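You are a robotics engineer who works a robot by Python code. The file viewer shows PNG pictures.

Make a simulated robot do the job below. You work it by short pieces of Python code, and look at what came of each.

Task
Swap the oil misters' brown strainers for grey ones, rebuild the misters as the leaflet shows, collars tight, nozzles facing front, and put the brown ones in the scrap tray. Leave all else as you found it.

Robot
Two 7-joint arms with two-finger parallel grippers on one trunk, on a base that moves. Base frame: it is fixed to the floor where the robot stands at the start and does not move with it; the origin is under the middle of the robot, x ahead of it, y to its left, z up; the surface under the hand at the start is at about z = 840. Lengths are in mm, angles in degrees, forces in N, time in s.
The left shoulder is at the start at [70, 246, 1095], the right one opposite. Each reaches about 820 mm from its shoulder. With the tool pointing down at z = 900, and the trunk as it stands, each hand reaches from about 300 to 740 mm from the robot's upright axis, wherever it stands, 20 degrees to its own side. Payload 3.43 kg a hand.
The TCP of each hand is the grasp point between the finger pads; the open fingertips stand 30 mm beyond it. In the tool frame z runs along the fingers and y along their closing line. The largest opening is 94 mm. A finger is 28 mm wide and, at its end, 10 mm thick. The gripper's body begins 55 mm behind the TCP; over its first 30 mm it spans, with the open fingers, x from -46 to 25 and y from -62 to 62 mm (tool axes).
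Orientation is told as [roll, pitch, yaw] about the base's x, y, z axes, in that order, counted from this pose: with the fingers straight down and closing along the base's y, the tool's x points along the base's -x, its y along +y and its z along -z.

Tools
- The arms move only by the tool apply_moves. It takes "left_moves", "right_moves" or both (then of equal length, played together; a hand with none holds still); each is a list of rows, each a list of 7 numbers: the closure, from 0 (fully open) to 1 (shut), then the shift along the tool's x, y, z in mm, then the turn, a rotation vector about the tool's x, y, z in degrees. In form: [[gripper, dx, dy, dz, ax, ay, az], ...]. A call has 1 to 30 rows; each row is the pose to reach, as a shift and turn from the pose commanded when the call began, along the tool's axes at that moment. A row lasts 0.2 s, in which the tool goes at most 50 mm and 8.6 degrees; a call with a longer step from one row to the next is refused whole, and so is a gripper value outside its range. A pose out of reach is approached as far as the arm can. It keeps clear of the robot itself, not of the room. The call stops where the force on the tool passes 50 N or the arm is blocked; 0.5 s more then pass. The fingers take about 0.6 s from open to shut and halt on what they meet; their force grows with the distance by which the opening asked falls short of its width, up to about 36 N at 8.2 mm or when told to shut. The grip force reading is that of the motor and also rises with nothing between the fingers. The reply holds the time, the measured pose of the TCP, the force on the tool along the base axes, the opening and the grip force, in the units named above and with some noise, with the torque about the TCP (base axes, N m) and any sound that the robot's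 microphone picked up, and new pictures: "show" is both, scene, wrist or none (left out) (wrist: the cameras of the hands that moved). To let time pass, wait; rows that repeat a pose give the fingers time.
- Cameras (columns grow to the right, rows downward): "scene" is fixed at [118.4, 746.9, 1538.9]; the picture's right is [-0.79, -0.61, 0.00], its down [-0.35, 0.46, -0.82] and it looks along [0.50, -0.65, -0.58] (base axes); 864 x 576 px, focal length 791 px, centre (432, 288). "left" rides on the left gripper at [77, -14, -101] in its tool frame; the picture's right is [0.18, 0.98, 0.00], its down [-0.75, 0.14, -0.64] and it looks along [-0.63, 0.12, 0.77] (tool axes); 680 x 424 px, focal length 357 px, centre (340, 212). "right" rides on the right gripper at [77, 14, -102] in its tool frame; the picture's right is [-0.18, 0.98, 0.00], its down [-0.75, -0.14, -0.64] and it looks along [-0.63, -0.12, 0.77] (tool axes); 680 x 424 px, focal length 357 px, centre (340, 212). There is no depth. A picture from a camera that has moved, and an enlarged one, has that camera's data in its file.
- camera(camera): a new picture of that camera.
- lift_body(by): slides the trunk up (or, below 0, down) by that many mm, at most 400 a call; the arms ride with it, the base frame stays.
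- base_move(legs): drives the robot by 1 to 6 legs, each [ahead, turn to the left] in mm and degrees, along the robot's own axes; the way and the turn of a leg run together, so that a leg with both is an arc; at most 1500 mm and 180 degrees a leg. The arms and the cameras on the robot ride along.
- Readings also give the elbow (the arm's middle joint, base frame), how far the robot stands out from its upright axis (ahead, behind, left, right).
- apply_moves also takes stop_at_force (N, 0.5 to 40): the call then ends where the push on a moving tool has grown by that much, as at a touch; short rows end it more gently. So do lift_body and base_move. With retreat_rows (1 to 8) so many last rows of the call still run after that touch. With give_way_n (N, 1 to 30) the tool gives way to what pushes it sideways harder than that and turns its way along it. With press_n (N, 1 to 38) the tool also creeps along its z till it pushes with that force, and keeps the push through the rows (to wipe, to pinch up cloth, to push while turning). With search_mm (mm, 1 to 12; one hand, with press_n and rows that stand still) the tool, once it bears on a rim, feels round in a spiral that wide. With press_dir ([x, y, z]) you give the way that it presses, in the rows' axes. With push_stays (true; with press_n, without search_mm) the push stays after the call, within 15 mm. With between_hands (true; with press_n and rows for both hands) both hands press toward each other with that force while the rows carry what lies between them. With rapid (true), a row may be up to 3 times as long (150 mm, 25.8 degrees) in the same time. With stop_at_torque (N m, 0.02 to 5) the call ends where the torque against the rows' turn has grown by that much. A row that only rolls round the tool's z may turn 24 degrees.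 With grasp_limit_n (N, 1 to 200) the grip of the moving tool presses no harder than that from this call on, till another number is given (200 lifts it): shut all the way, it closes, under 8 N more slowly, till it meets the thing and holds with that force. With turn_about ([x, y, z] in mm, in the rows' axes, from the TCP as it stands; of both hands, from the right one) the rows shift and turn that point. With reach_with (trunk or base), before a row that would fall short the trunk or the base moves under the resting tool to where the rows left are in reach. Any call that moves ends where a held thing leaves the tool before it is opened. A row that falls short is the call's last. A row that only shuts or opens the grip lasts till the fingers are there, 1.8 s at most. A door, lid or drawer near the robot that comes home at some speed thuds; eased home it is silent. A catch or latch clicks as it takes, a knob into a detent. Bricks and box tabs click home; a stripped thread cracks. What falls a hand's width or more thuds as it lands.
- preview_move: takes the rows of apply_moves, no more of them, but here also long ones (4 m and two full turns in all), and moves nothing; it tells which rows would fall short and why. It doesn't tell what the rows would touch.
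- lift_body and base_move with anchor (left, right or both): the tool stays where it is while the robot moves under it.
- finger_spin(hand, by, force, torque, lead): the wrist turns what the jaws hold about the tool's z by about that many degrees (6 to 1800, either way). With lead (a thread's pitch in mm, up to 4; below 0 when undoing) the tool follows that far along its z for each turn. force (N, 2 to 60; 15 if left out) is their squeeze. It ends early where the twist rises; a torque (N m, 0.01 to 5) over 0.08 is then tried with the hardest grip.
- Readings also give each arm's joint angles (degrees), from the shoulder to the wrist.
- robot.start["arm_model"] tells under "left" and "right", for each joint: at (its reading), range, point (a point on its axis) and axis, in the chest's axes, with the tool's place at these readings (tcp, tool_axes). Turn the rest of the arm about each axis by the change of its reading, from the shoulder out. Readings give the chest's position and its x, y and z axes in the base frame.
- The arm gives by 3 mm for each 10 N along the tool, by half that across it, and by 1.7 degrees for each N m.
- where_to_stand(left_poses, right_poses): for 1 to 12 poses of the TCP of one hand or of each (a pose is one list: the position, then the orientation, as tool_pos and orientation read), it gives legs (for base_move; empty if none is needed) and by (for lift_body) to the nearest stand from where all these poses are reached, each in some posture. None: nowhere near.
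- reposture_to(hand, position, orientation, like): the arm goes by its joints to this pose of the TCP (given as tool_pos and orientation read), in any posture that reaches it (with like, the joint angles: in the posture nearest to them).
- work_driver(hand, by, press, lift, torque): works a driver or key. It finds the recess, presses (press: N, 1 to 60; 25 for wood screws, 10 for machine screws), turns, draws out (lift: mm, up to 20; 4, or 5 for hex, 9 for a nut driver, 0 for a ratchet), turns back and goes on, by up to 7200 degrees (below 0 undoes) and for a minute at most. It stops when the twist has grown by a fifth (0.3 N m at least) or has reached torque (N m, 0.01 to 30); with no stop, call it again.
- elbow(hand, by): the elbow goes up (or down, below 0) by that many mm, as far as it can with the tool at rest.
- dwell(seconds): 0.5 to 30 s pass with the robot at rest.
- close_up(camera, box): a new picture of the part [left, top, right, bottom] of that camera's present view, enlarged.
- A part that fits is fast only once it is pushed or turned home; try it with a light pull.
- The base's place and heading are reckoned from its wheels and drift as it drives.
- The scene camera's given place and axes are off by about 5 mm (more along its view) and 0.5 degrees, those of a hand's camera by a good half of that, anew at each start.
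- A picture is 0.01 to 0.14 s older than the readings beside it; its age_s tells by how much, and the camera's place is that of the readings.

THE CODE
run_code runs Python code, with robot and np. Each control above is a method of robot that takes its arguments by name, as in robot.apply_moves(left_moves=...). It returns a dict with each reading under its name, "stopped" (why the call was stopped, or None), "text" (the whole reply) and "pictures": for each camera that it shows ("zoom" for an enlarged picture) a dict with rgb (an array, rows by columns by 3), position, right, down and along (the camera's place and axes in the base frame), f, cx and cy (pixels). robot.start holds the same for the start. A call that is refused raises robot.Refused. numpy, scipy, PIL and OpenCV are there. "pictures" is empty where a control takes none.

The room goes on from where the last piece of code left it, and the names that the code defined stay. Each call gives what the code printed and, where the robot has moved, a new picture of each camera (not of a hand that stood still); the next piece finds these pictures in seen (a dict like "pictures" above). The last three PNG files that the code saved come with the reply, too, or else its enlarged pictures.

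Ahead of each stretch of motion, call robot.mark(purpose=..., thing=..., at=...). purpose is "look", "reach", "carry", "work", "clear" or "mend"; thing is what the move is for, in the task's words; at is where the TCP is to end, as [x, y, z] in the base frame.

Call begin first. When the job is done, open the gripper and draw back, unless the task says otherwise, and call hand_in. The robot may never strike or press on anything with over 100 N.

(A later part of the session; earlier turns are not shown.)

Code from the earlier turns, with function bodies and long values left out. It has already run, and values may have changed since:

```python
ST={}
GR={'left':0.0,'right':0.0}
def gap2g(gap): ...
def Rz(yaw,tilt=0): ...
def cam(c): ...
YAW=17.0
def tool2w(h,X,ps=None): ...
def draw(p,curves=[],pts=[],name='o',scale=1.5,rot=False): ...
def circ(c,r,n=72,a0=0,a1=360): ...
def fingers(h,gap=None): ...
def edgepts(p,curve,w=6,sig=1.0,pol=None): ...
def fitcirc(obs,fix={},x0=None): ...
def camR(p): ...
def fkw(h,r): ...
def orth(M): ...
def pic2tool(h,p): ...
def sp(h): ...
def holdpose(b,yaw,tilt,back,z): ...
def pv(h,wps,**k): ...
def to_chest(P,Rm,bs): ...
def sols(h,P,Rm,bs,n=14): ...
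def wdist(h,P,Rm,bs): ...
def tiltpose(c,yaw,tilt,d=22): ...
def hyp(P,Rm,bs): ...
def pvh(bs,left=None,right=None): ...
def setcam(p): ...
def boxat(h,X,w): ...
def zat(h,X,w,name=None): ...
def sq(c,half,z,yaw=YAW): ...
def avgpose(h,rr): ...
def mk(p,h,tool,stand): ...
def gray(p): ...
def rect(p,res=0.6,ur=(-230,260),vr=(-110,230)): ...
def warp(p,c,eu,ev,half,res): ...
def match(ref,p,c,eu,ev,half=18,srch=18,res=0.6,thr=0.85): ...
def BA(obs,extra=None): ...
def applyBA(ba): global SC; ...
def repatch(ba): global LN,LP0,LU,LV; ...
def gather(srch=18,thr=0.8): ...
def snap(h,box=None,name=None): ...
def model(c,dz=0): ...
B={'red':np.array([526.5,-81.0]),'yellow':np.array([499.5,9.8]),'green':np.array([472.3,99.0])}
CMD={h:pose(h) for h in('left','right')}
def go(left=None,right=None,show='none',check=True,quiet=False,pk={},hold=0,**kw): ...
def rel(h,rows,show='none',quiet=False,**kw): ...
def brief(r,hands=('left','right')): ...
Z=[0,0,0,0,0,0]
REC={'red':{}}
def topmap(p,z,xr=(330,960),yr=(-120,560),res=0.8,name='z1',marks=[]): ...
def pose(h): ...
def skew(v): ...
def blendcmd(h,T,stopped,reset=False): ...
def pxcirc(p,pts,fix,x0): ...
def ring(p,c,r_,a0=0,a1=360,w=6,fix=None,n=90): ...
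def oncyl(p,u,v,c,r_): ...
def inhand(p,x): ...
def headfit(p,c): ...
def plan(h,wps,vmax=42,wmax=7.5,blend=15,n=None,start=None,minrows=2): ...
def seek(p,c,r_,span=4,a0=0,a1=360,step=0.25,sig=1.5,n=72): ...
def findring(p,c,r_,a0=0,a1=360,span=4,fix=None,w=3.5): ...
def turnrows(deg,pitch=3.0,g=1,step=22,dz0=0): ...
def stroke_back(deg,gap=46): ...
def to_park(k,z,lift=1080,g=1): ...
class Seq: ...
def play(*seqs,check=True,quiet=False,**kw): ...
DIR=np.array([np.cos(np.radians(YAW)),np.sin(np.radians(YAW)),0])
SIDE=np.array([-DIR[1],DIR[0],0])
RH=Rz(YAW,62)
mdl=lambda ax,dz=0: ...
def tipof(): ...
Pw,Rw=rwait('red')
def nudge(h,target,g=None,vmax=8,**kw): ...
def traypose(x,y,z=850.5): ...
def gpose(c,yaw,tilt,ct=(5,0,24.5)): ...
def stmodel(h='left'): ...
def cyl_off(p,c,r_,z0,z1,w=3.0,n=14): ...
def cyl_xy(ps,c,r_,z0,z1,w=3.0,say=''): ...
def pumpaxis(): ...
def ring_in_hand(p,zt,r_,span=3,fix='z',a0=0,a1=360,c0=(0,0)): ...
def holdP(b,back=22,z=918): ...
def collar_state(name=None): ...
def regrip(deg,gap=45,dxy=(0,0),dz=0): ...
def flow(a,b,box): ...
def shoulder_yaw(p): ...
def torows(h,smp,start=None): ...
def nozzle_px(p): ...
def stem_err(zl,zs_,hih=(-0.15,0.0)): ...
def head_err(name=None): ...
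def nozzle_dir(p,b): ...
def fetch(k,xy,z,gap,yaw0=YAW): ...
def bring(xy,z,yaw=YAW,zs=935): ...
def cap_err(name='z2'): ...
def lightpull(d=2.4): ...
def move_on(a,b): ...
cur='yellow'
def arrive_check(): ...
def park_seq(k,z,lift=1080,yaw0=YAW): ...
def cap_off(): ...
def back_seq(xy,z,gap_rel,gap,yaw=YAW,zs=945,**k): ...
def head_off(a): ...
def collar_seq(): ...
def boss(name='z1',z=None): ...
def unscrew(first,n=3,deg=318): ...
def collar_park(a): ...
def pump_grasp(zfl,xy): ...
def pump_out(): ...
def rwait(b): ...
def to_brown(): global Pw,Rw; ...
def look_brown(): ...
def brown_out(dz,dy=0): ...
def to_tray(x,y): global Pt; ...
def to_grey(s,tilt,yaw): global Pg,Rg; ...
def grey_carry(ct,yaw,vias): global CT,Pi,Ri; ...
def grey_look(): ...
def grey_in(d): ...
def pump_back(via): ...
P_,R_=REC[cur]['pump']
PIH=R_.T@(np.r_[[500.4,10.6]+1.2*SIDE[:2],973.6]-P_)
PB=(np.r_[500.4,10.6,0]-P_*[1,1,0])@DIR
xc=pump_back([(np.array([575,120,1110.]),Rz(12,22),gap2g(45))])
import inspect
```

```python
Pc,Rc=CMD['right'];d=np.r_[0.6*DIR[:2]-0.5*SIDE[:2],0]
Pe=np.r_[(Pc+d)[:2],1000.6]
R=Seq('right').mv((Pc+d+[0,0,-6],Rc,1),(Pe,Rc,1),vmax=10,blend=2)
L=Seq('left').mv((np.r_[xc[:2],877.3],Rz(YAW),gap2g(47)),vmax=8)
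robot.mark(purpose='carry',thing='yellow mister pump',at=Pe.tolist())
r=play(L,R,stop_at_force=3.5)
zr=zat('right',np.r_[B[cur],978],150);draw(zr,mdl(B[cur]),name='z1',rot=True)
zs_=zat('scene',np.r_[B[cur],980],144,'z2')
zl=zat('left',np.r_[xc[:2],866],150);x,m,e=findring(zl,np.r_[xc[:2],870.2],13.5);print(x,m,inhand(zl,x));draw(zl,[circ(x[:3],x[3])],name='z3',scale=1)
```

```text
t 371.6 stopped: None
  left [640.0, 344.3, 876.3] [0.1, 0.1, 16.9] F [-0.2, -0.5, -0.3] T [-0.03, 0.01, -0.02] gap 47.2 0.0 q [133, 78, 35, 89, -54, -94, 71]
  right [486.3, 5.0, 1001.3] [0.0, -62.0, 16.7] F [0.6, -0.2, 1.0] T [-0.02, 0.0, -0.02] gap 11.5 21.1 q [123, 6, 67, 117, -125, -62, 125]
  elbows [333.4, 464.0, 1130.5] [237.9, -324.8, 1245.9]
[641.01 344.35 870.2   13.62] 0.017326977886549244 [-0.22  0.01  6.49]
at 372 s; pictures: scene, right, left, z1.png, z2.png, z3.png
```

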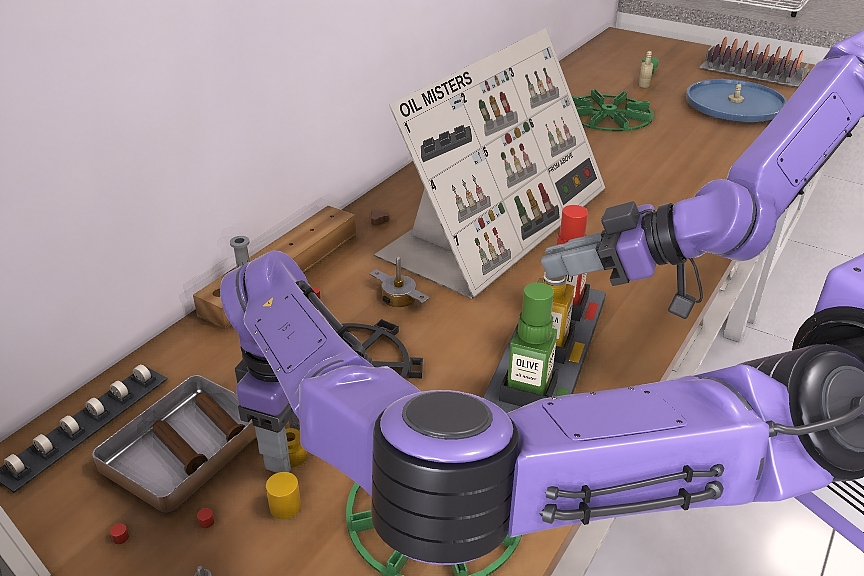

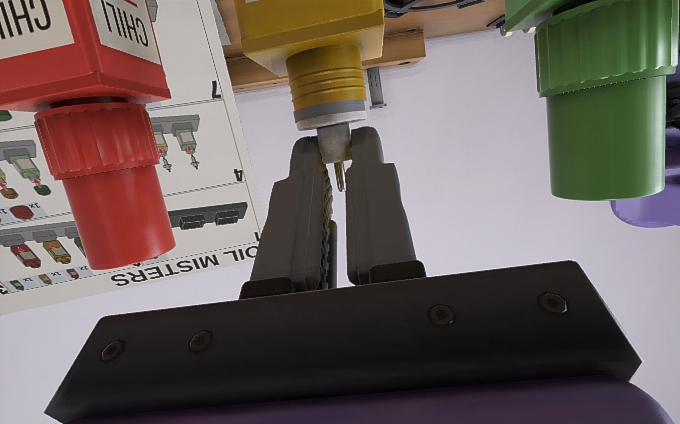

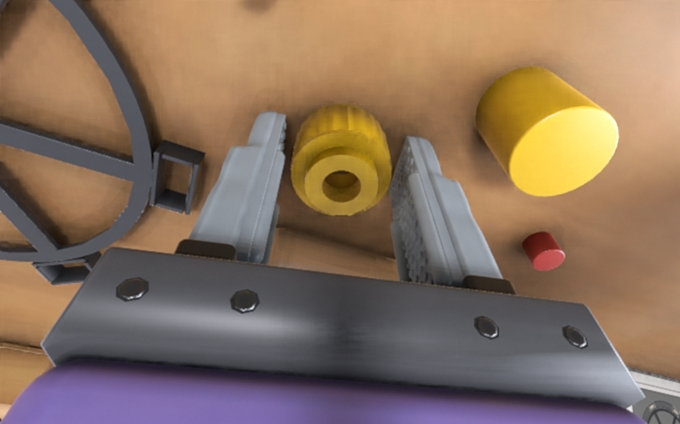

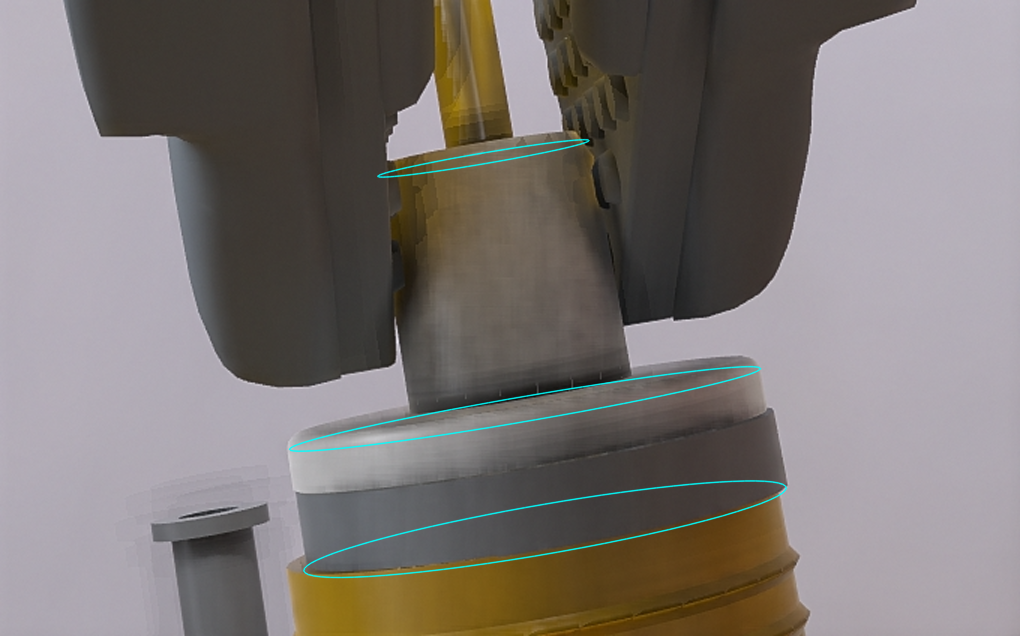

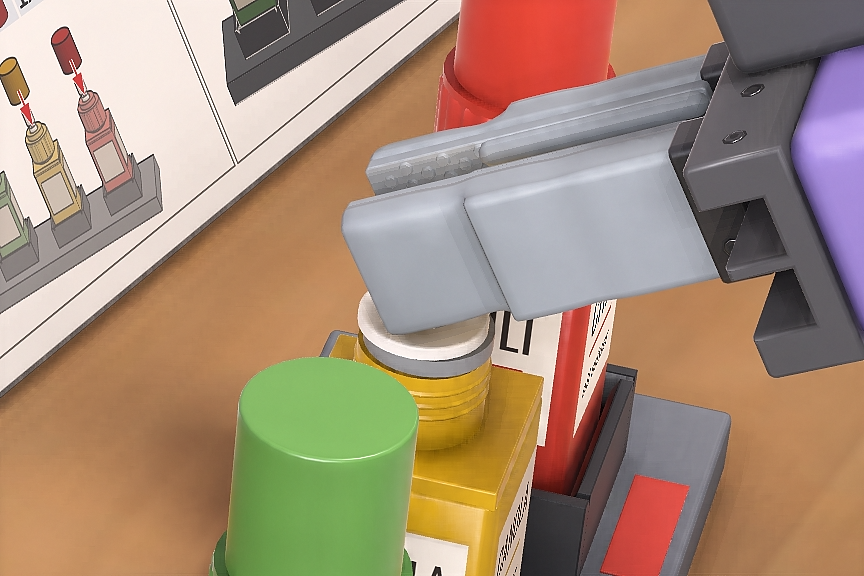

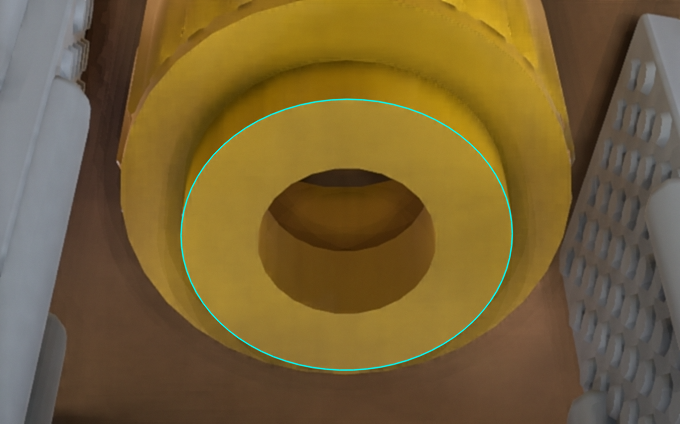

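```python
robot.mark(purpose='reach',thing='yellow mister bottle, to steady it',at=holdP(cur).tolist())
r=play(Seq('right').grip(gap2g(62),3).mv((holdP(cur),RH,gap2g(60)),vmax=25))
zr=snap('right',None,'z1')
print(cyl_off(zat('right',np.r_[B[cur],958],120),B[cur],13.7,952,956),inhand(zr,np.r_[B[cur],905]))
```

```text
t 374.0 stopped: None
  right [480.4, 4.2, 917.5] [0.0, -62.0, 16.8] F [-0.1, -0.4, -0.2] T [0.03, -0.01, -0.01] gap 60.3 0.1 q [113, 2, 60, 116, -138, -68, 134]
  elbows [333.4, 464.0, 1130.5] [267.9, -320.1, 1194.7]
(array([-0.19,  0.98]), np.float64(1.9800000000000044), np.float64(0.10000000000000009)) [ 1.79  0.39 24.49]
at 374 s; pictures: scene, right, z1.png
```

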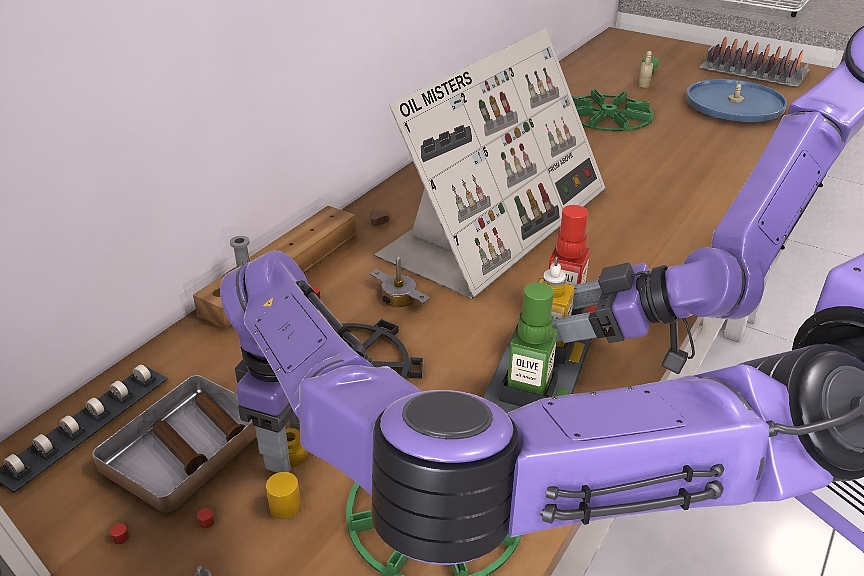

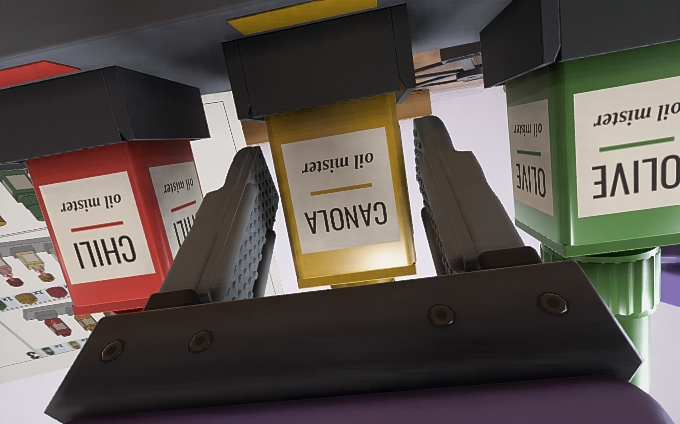

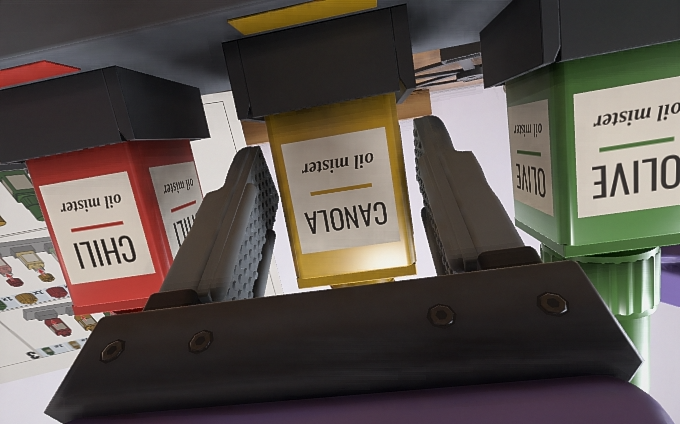

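```python
robot.mark(purpose='reach',thing='yellow mister collar and bottle',at=CMD['left'][0].tolist())
r=rel('both',[[[1]+Z],[[1]+Z]],grasp_limit_n=200)
zl=zat('left',tool2w('left',[0,0,10]),180);a,x,m=ring_in_hand(zl,6.5,13.5,fix='r');print(a,x,m);draw(zl,[circ(x[:3],x[3])],name='z1',scale=1)
zs_=zat('scene',np.r_[B[cur],980],144,'z2');print(cyl_off(zs_,B[cur],13.5,967.3,969.8))
L=bring(B[cur],1048,yaw=45);print(len(L.smp))
```

```text
t 375.0 stopped: None
  left [639.5, 344.1, 876.1] [0.1, 0.1, 16.9] F [0.5, 0.3, 0.1] T [-0.03, 0.0, -0.03] gap 37.3 35.9 q [133, 78, 35, 89, -54, -94, 71]
  right [480.3, 4.4, 917.4] [-0.2, -61.9, 16.8] F [-0.7, -0.3, 0.6] T [0.0, -0.03, 0.0] gap 49.5 36.4 q [112, 2, 60, 116, -138, -68, 134]
[0.43 0.01 5.31] [639.75 343.8  870.99  13.5 ] 0.022509574464300464
(array([0.89, 0.45]), np.float64(0.44000000000000306), np.float64(0.16000000000000014))
16
at 375 s; pictures: scene, right, left, z1.png, z2.png
```

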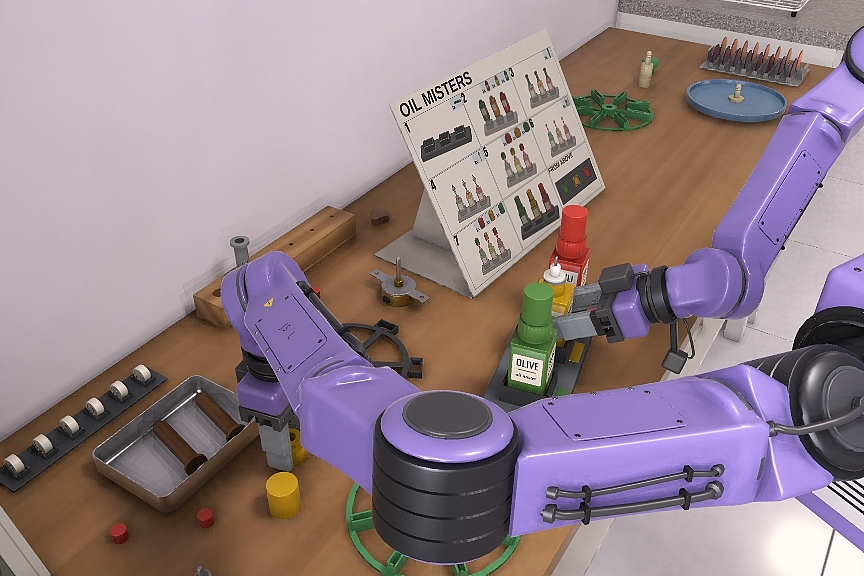

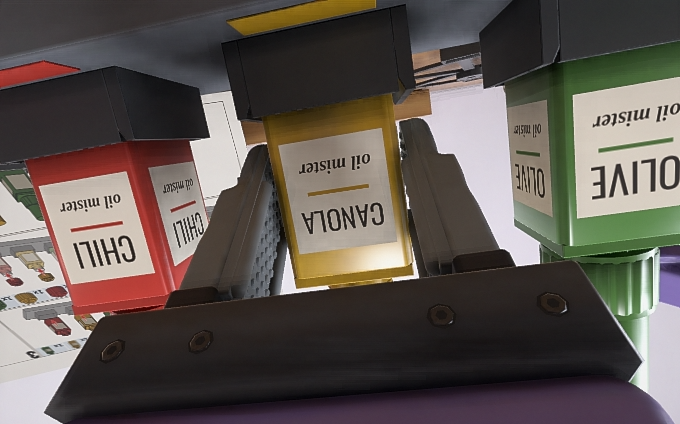

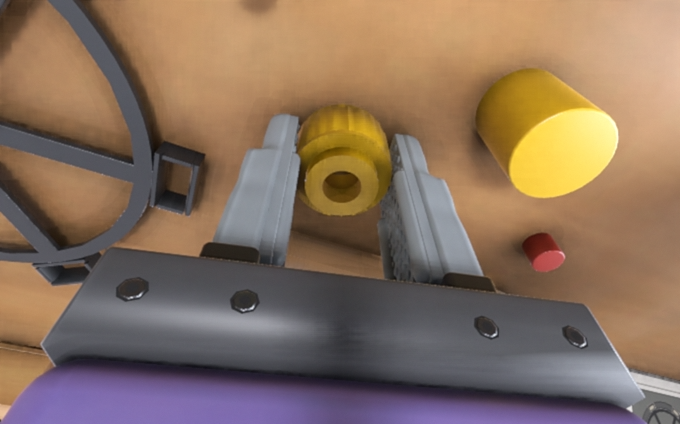

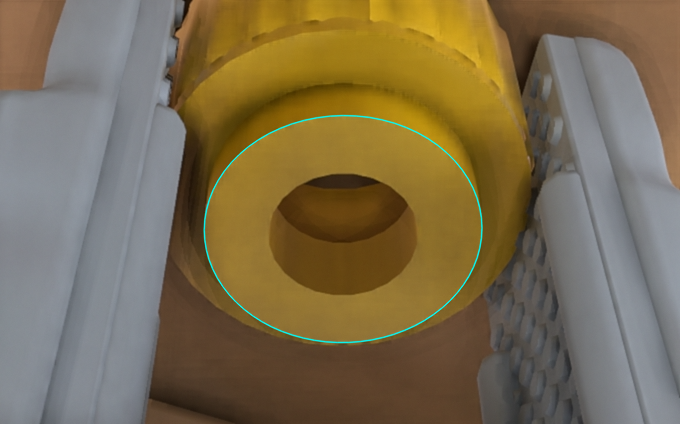

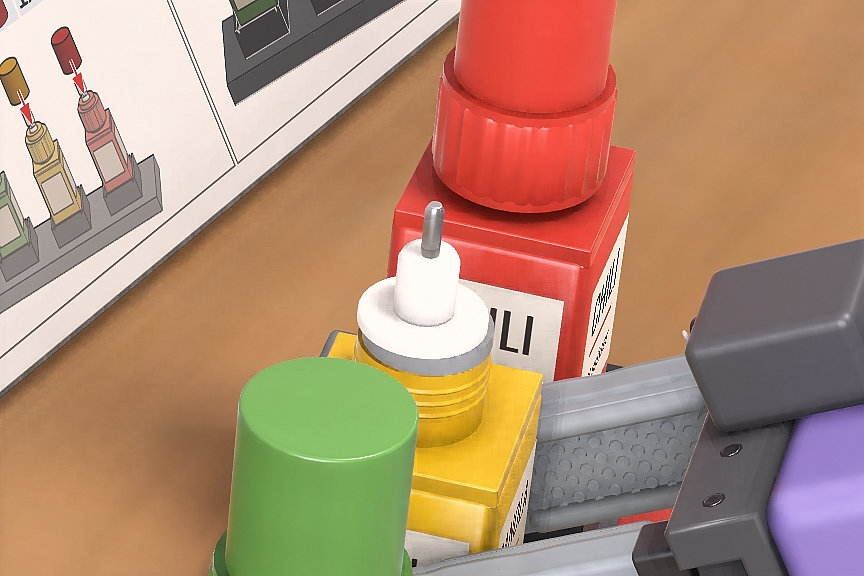

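```python
robot.mark(purpose='carry',thing='yellow mister collar',at=[*B[cur],1048])
r=play(L)
zl=zat('left',np.r_[B[cur],1005],230);a,x,m=ring_in_hand(zl,5.8,13.5,fix='r');print(a,x,m)
xf,m,e=findring(zl,np.r_[B[cur],973.3],13.4,a0=170,a1=290,span=2.5,fix={'z':973.3,'r':13.3});print('flange',xf,m)
draw(zl,[circ(x[:3],x[3]),circ(xf[:3],xf[3])],name='z1')
zs_=zat('scene',np.r_[B[cur],1000],144,'z2')
```

```text
t 378.7 stopped: None
  left [498.5, 10.7, 1048.5] [-0.1, 0.0, 45.0] F [-0.3, -0.2, -0.3] T [-0.01, 0.0, 0.02] gap 37.3 36.0 q [148, 35, 46, 108, -21, -91, 141]
  elbows [362.5, 310.3, 1296.8] [267.8, -318.4, 1194.8]
[ 0.5  -0.02  5.13] [ 498.98   10.53 1043.44   13.5 ] 0.029890303639677818
flange [500.17   9.59 973.3   13.3 ] 0.006081119431926574
at 379 s; pictures: scene, left, z1.png, z2.png
```

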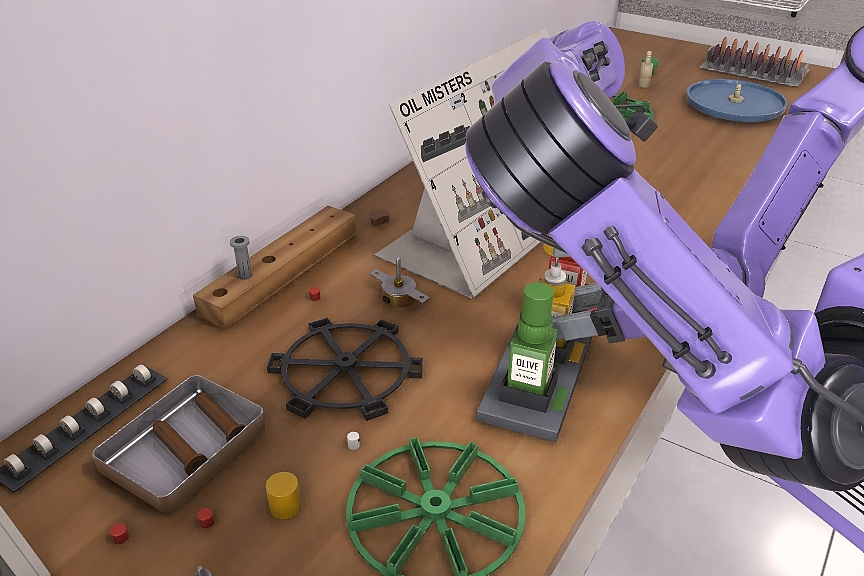

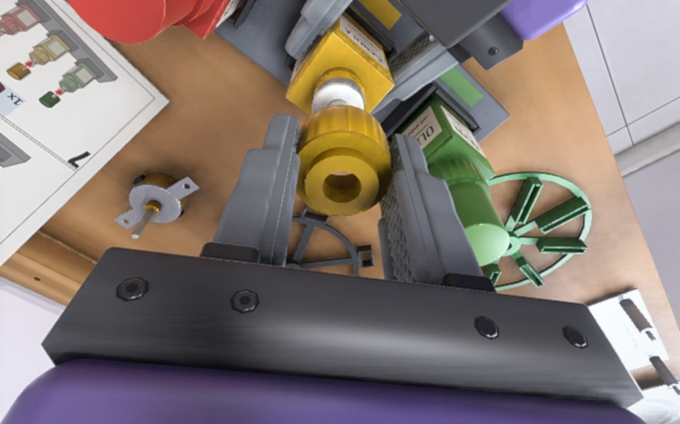

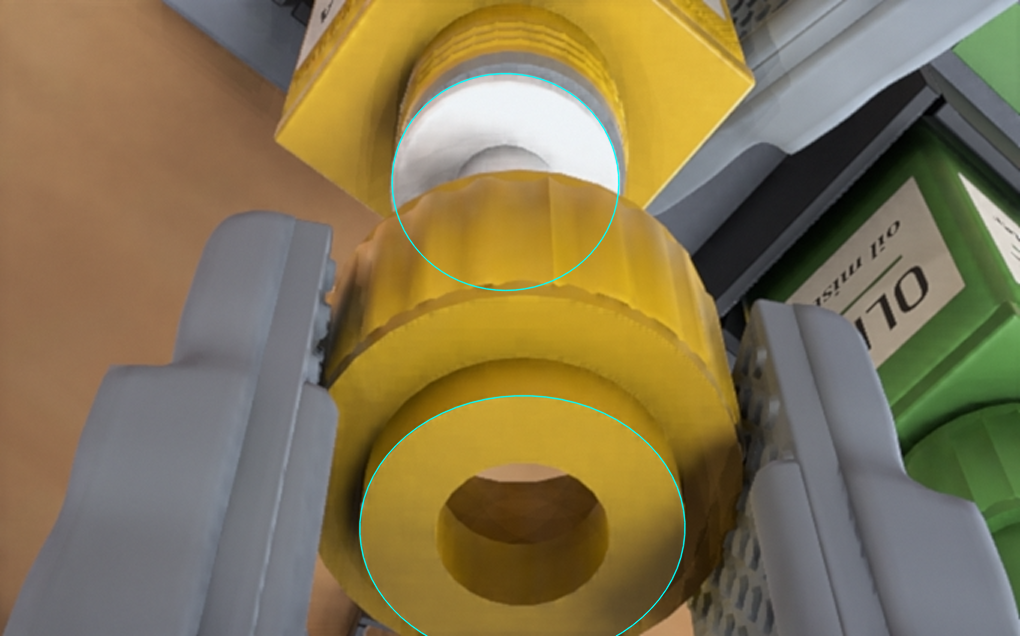

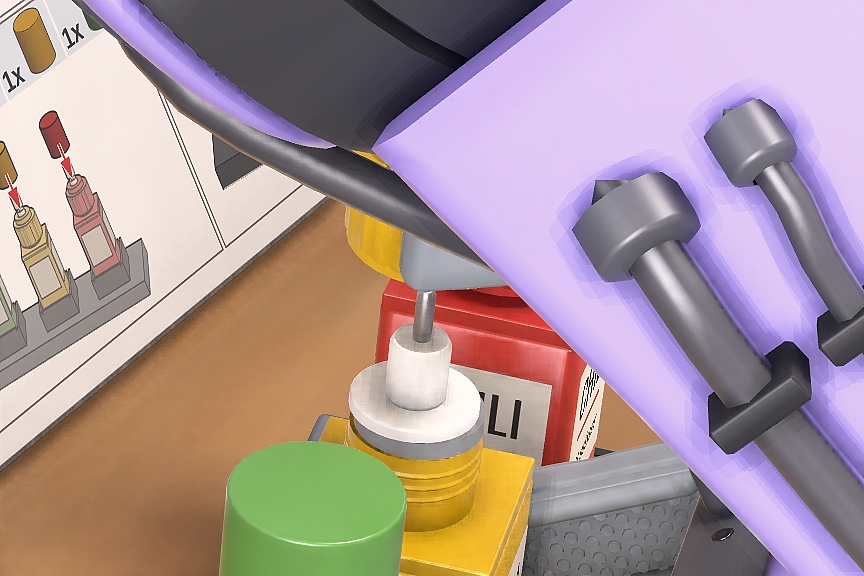

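```python
Pc,Rc=CMD['left'];d=np.r_[(xf[:2]-x[:2])*0.9,0]
Pe=np.r_[(Pc+d)[:2],996.0]
robot.mark(purpose='carry',thing='yellow mister collar',at=Pe.tolist())
r=play(Seq('left').mv((Pc+d+[0,0,-10],Rc,1),(Pe,Rc,1),vmax=6,blend=2),stop_at_force=3.5)
a,x=collar_state('z1')
zs_=zat('scene',np.r_[B[cur],975],144,'z2')
```

```text
t 381.3 stopped: stopped in row 10 (left hand): the force on the tool changed by as much as was asked; the commanded pose now lies on the row's line, as far along as the tool got
  left [502.4, 9.4, 1008.4] [-0.1, 0.0, 45.0] F [-0.4, -0.8, 0.8] T [0.0, 0.03, 0.0] gap 37.3 35.7 q [145, 34, 44, 110, -26, -85, 140]
  | stopped in row 10 (left hand): the force on the tool changed by as much as was asked; the commanded pose now lies on the row's line, as far along as the tool got
  elbows [371.9, 306.5, 1286.8] [265.8, -317.9, 1193.3]
  collar in hand [ 0.47 -0.    5.18] boss top [ 502.03    8.65 1003.64] 0.022 elbow [371.9, 306.5, 1286.8]
at 381 s; pictures: scene, left, z1.png, z2.png
```

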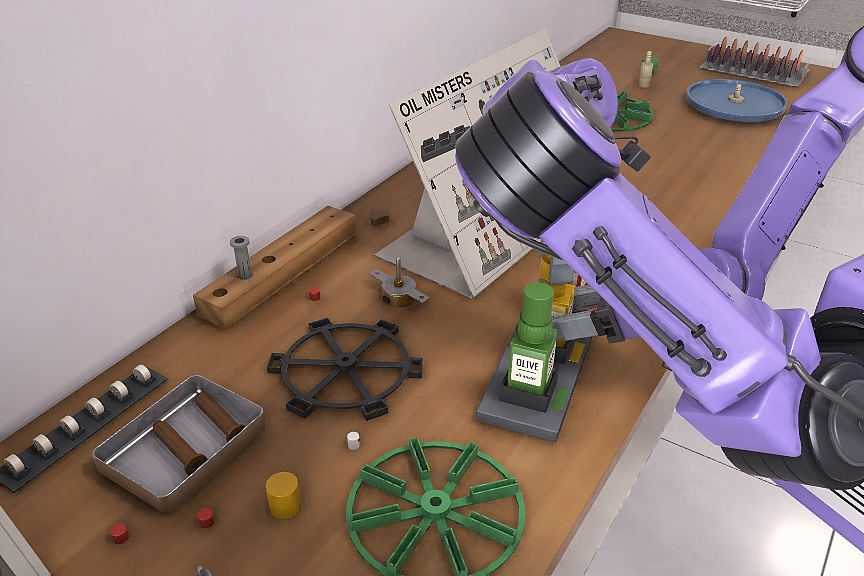

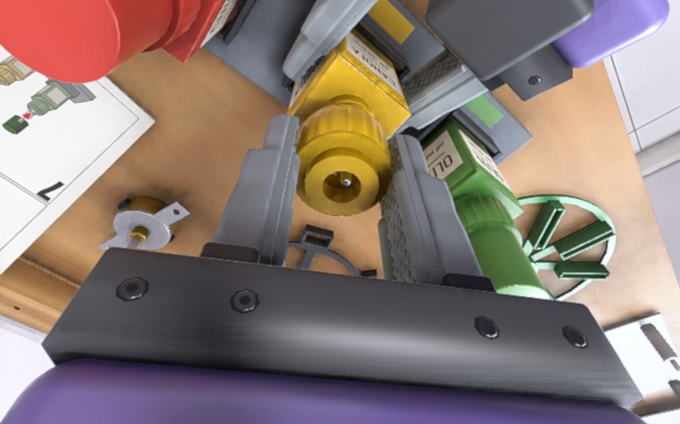

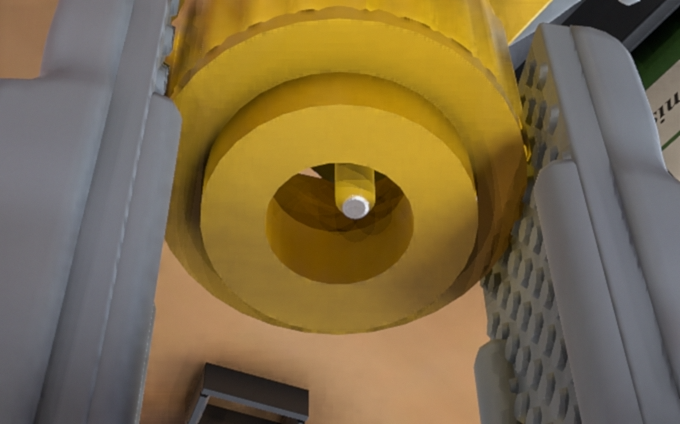

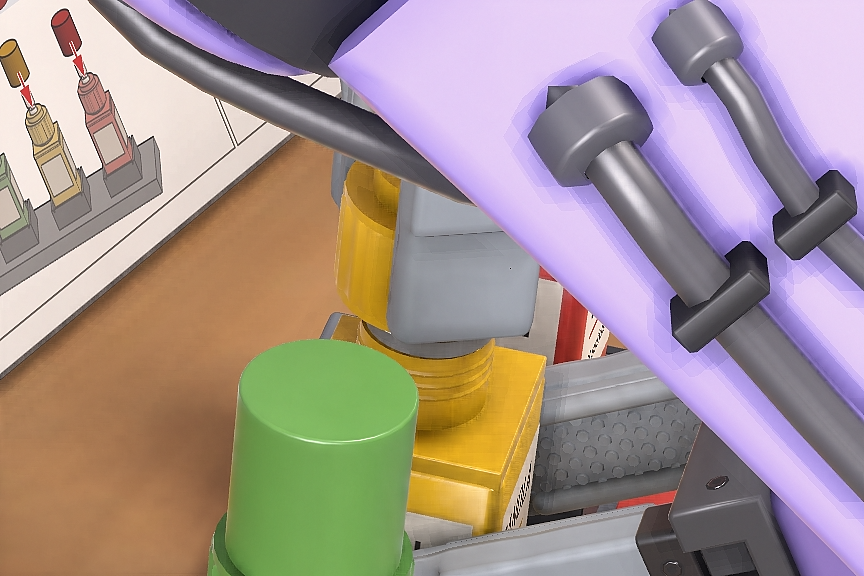

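```python
zl=zat('left',tool2w('left',[0,0,8]),150)
xs,m,e=findring(zl,np.r_[B[cur],1000],1.3,span=3,w=0.8);a,x,m2=ring_in_hand(zl,5.3,13.5,fix='r')
print(xs,m,x,a,'err',xs[:2]-x[:2],CMD['left'][0],pose('left')[0],pose('right')[0],ST['right_force']);draw(zl,[circ(x[:3],x[3]),circ(xs[:3],xs[3])],name='z1')
zs_=zat('scene',np.r_[B[cur],965],144);print(cyl_off(zs_,B[cur],13.7,952,956))
```

```text
[ 500.88    9.94 1000.      1.37] 0.0233210777458146 [ 502.04    8.64 1003.65   13.5 ] [ 0.46 -0.02  5.18] err [-1.16  1.3 ] [ 500.96    9.54 1008.79] [ 502.35    8.99 1008.83] [479.52   3.79 917.82] [0.5, 0.0, -0.7]
(array([0.89, 0.45]), np.float64(0.6800000000000033), np.float64(0.0))
at 381 s; pictures: z1.png
```

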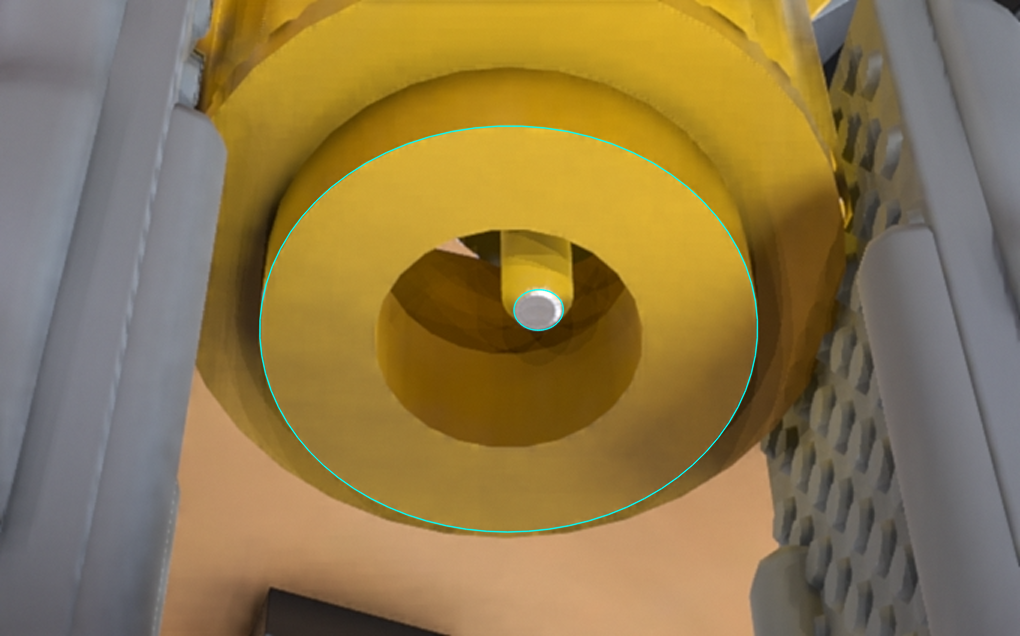

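```python
Pc,Rc=CMD['left'];d=np.array([-1.6,1.3,0])
Pe=np.r_[(Pc+d)[:2],995.5]
robot.mark(purpose='carry',thing='yellow mister collar',at=Pe.tolist())
r=play(Seq('left').mv((Pc+d+[0,0,0.2],Rc,1),vmax=3).mv((Pe,Rc,1),vmax=3.5),stop_at_force=3.5)
zl=zat('left',tool2w('left',[0,0,8]),150)
xs,m,e=findring(zl,np.r_[B[cur],1000],1.3,span=3,w=0.8);a,x,m2=ring_in_hand(zl,5.3,13.5,fix='r')
print(xs,m,x,a,'err',xs[:2]-x[:2],CMD['left'][0],pose('left')[0],ST['right_force']);draw(zl,[circ(x[:3],x[3]),circ(xs[:3],xs[3])],name='z1')
zs_=zat('scene',np.r_[B[cur],975],144,'z2')
```

```text
t 383.4 stopped: None
  left [499.1, 10.1, 996.8] [-0.1, -0.1, 45.0] F [1.1, 1.3, 1.7] T [0.07, -0.01, -0.02] gap 37.3 36.1 q [144, 34, 44, 112, -28, -82, 140]
  ( right [479.8, 4.0, 917.5] F [-1.2, -1.5, 0.1] T [0.01, -0.11, -0.03] )
  elbows [374.6, 303.9, 1285.0] [265.8, -317.9, 1193.3]
[ 499.42    9.85 1000.      1.36] 0.02742922077485388 [499.12   9.62 991.74  13.5 ] [ 0.53 -0.03  5.09] err [0.3  0.23] [499.38  10.71 996.08] [499.46  10.02 996.83] [-1.2, -1.5, 0.1]
at 383 s; pictures: scene, left, z1.png, z2.png
```

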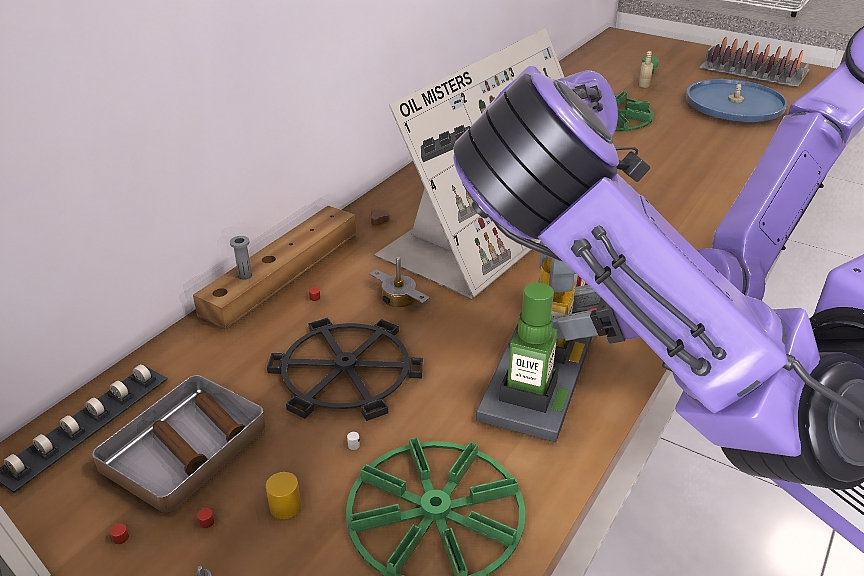

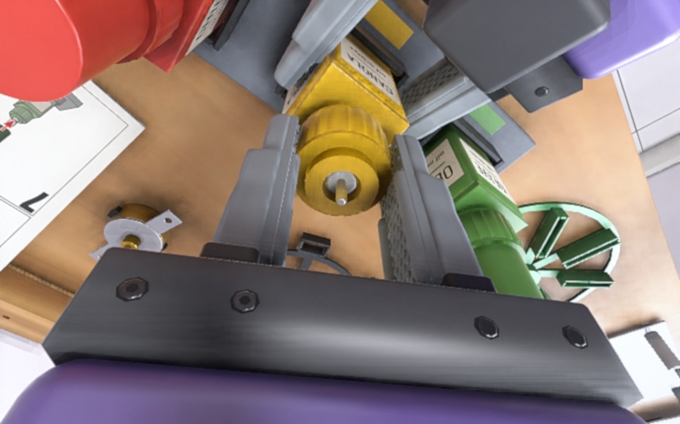

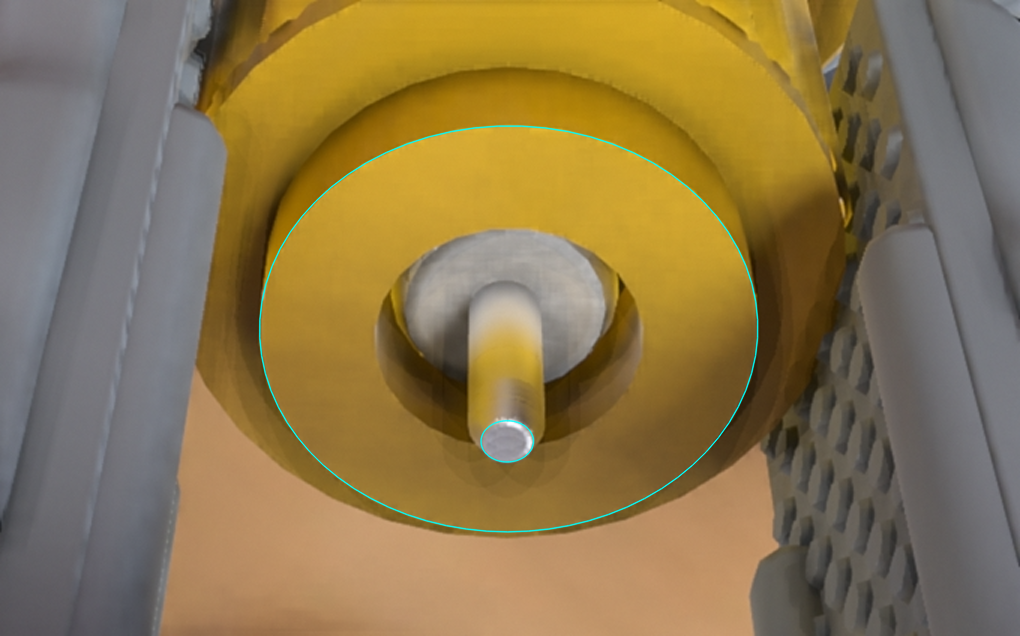

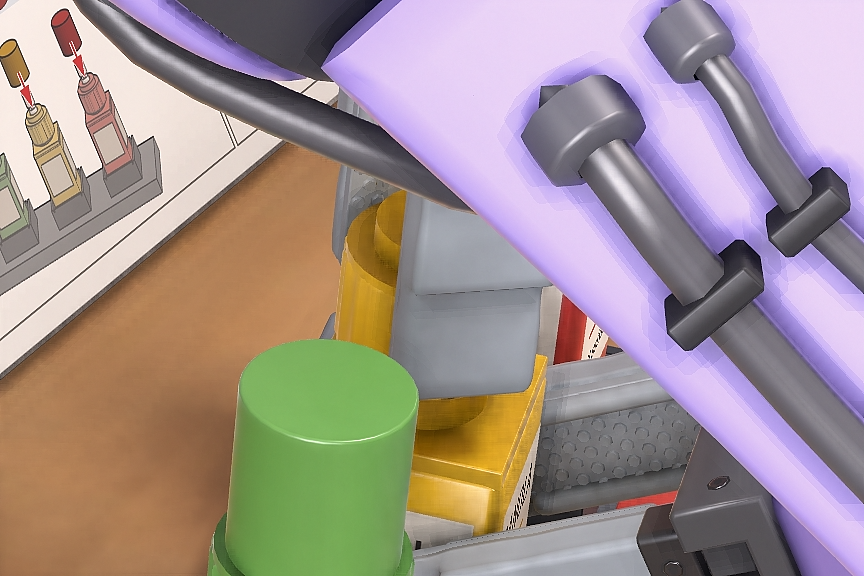

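```python
robot.mark(purpose='work',thing='yellow mister collar, screw on',at=[*B[cur],987])
r=rel('left',turnrows(290,0,step=23.5),press_n=4,stop_at_torque=0.3)
a,x=collar_state('z1')
```

```text
t 386.8 stopped: None
  left [499.5, 9.8, 995.6] [-0.2, 0.2, 114.7] F [1.1, 2.1, 3.7] T [0.08, -0.04, 0.02] gap 37.3 35.9 q [105, 48, 88, 112, -39, -116, -123]
  ( right [479.7, 4.0, 917.5] F [-0.9, -1.6, 0.0] T [0.03, -0.04, -0.03] )
  collar in hand [0.32 0.01 5.39] boss top [499.38   9.68 989.27] 0.019 elbow [434.9, 336.7, 1154.1]
at 387 s; pictures: scene, left, z1.png
```

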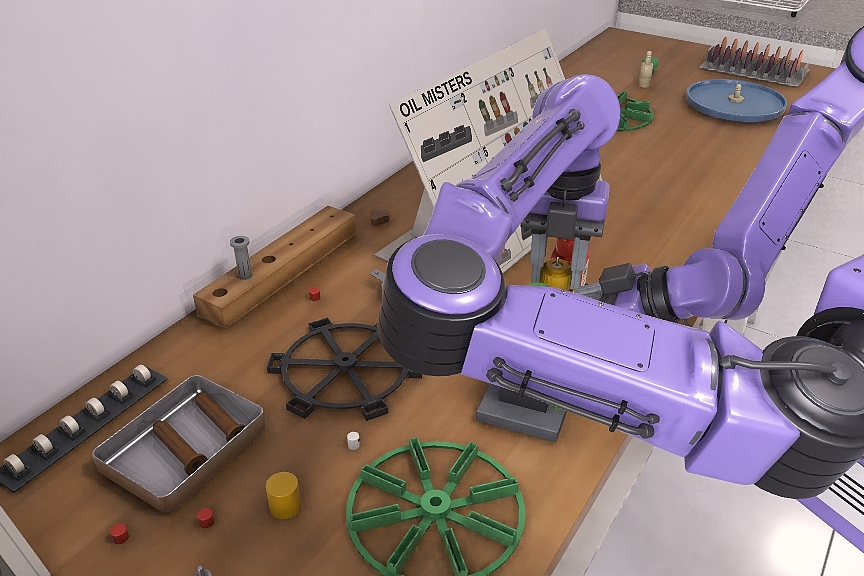

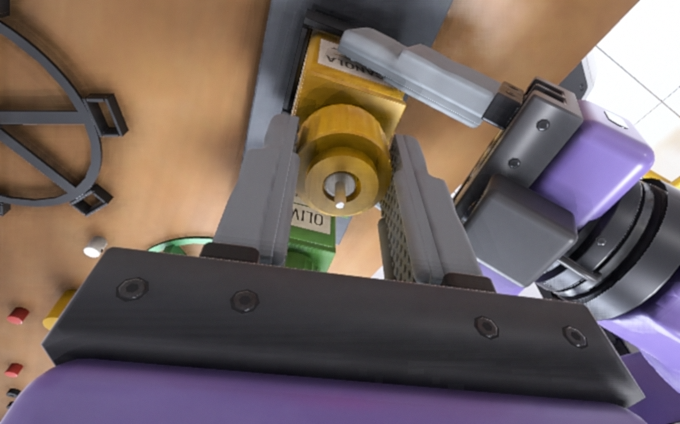

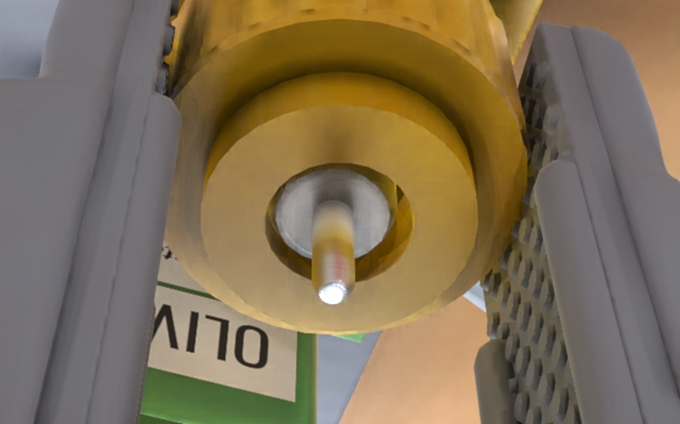

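```python
def regrip(deg,gap=45,dz=0):
    g=gap2g(gap);rows=[[g]+Z]+turnrows(deg,0,g,step=23.5)
    for rw in rows: rw[3]=dz
    rows.append([1]+list(rows[-1][1:]))
    return rel('left',rows,quiet=True)
for i in range(2):
    r=regrip(-300,dz=-1.2);print('regrip',ST['left_tool_pos'],ST['left_orientation'],ST['left_force'],ST['left_finger_gap'],r['stopped'])
    if r['stopped']: raise Exception('look')
    r=rel('left',turnrows(300,0,step=23.5),press_n=3,stop_at_torque=0.25)
    a,x=collar_state('z1')
    if r['stopped']: break
```

```text
regrip [499.6, 9.3, 995.6] [-0.2, 0.2, 55.2] [0.6, -0.5, 0.0] 37.3 None
t 394.2 stopped: None
  left [500.4, 10.1, 991.8] [-0.1, 0.3, 114.5] F [2.5, -2.5, 1.2] T [-0.03, -0.03, 0.05] gap 37.3 35.8 q [114, 48, 77, 112, -39, -108, -129]
  ( right [479.5, 4.4, 917.5] F [-2.7, 1.3, -0.2] T [-0.12, 0.0, 0.03] )
  collar in hand [-0.89  0.02  5.47] boss top [499.57  10.84 986.2 ] 0.025 elbow [426.7, 340.0, 1179.7]
regrip [499.9, 8.5, 992.1] [0.1, -0.1, 55.4] [-0.5, -0.7, 0.6] 37.2 None
t 401.5 stopped: None
  left [499.9, 10.2, 988.9] [0.2, 0.1, 115.0] F [1.7, -0.6, 2.7] T [-0.09, 0.08, -0.01] gap 37.2 36.1 q [120, 46, 70, 112, -38, -102, -132]
  collar in hand [-0.21  0.08  6.12] boss top [499.88  10.39 983.21] 0.019 elbow [422.6, 337.3, 1199.6]
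at 402 s; pictures: scene, left, z1.png
```

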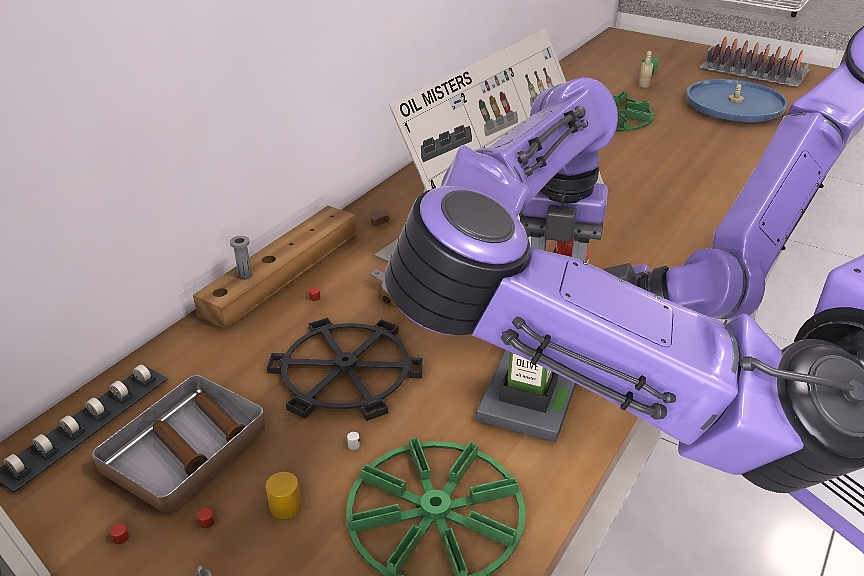

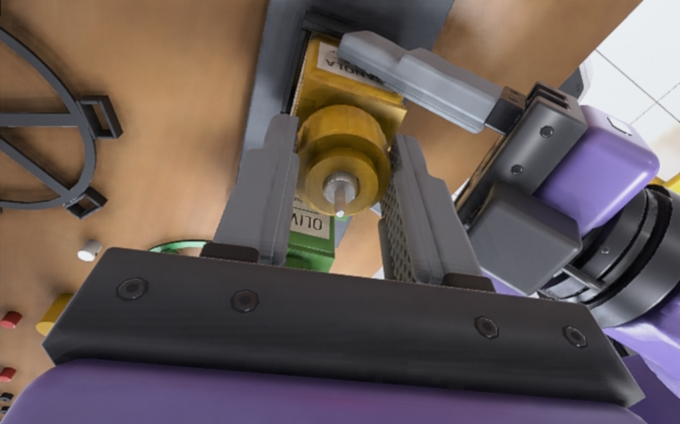

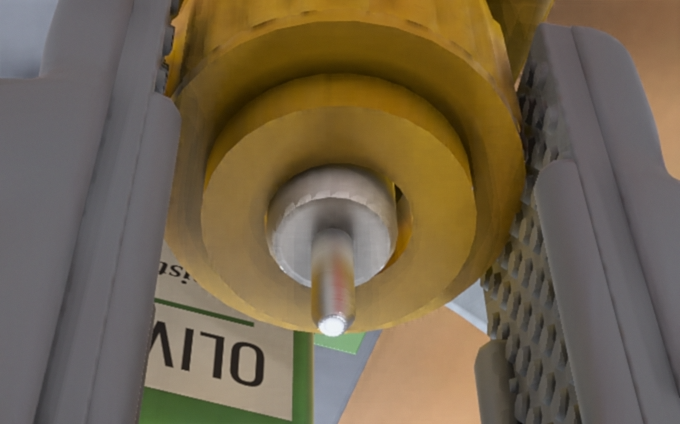

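```python
r=regrip(-300,dz=-1.0);print('regrip',ST['left_tool_pos'],ST['left_orientation'],ST['left_force'],ST['left_finger_gap'],r['stopped'])
if r['stopped']: raise Exception('look')
ang=[10]+list(np.arange(30,171,20))+[180]+list(np.arange(188,262,8))
r=rel('left',[[1,0,0,0,0,0,x] for x in ang],press_n=3,stop_at_torque=0.15)
a,x=collar_state('z1');print(ST['right_ft_torque'])
```

```text
regrip [500.0, 10.4, 989.0] [-0.1, 0.0, 55.1] [0.2, 0.0, 0.7] 37.2 None
t 408.7 stopped: stopped in row 14 (left hand): the torque grew by the amount asked; the commanded pose is now the measured one
  left [500.6, 10.1, 988.8] [0.0, 0.0, -141.5] F [-0.7, 1.1, 0.7] T [0.03, 0.06, -0.19] gap 37.2 35.5 q [142, 36, 45, 112, -30, -82, -45]
  | stopped in row 14 (left hand): the torque grew by the amount asked; the commanded pose is now the measured one
  collar in hand [0.   0.03 6.17] boss top [500.38  10.06 982.49] 0.029 elbow [382.2, 307.7, 1279.8]
[0.02, 0.0, 0.21]
at 409 s; pictures: scene, left, z1.png
```

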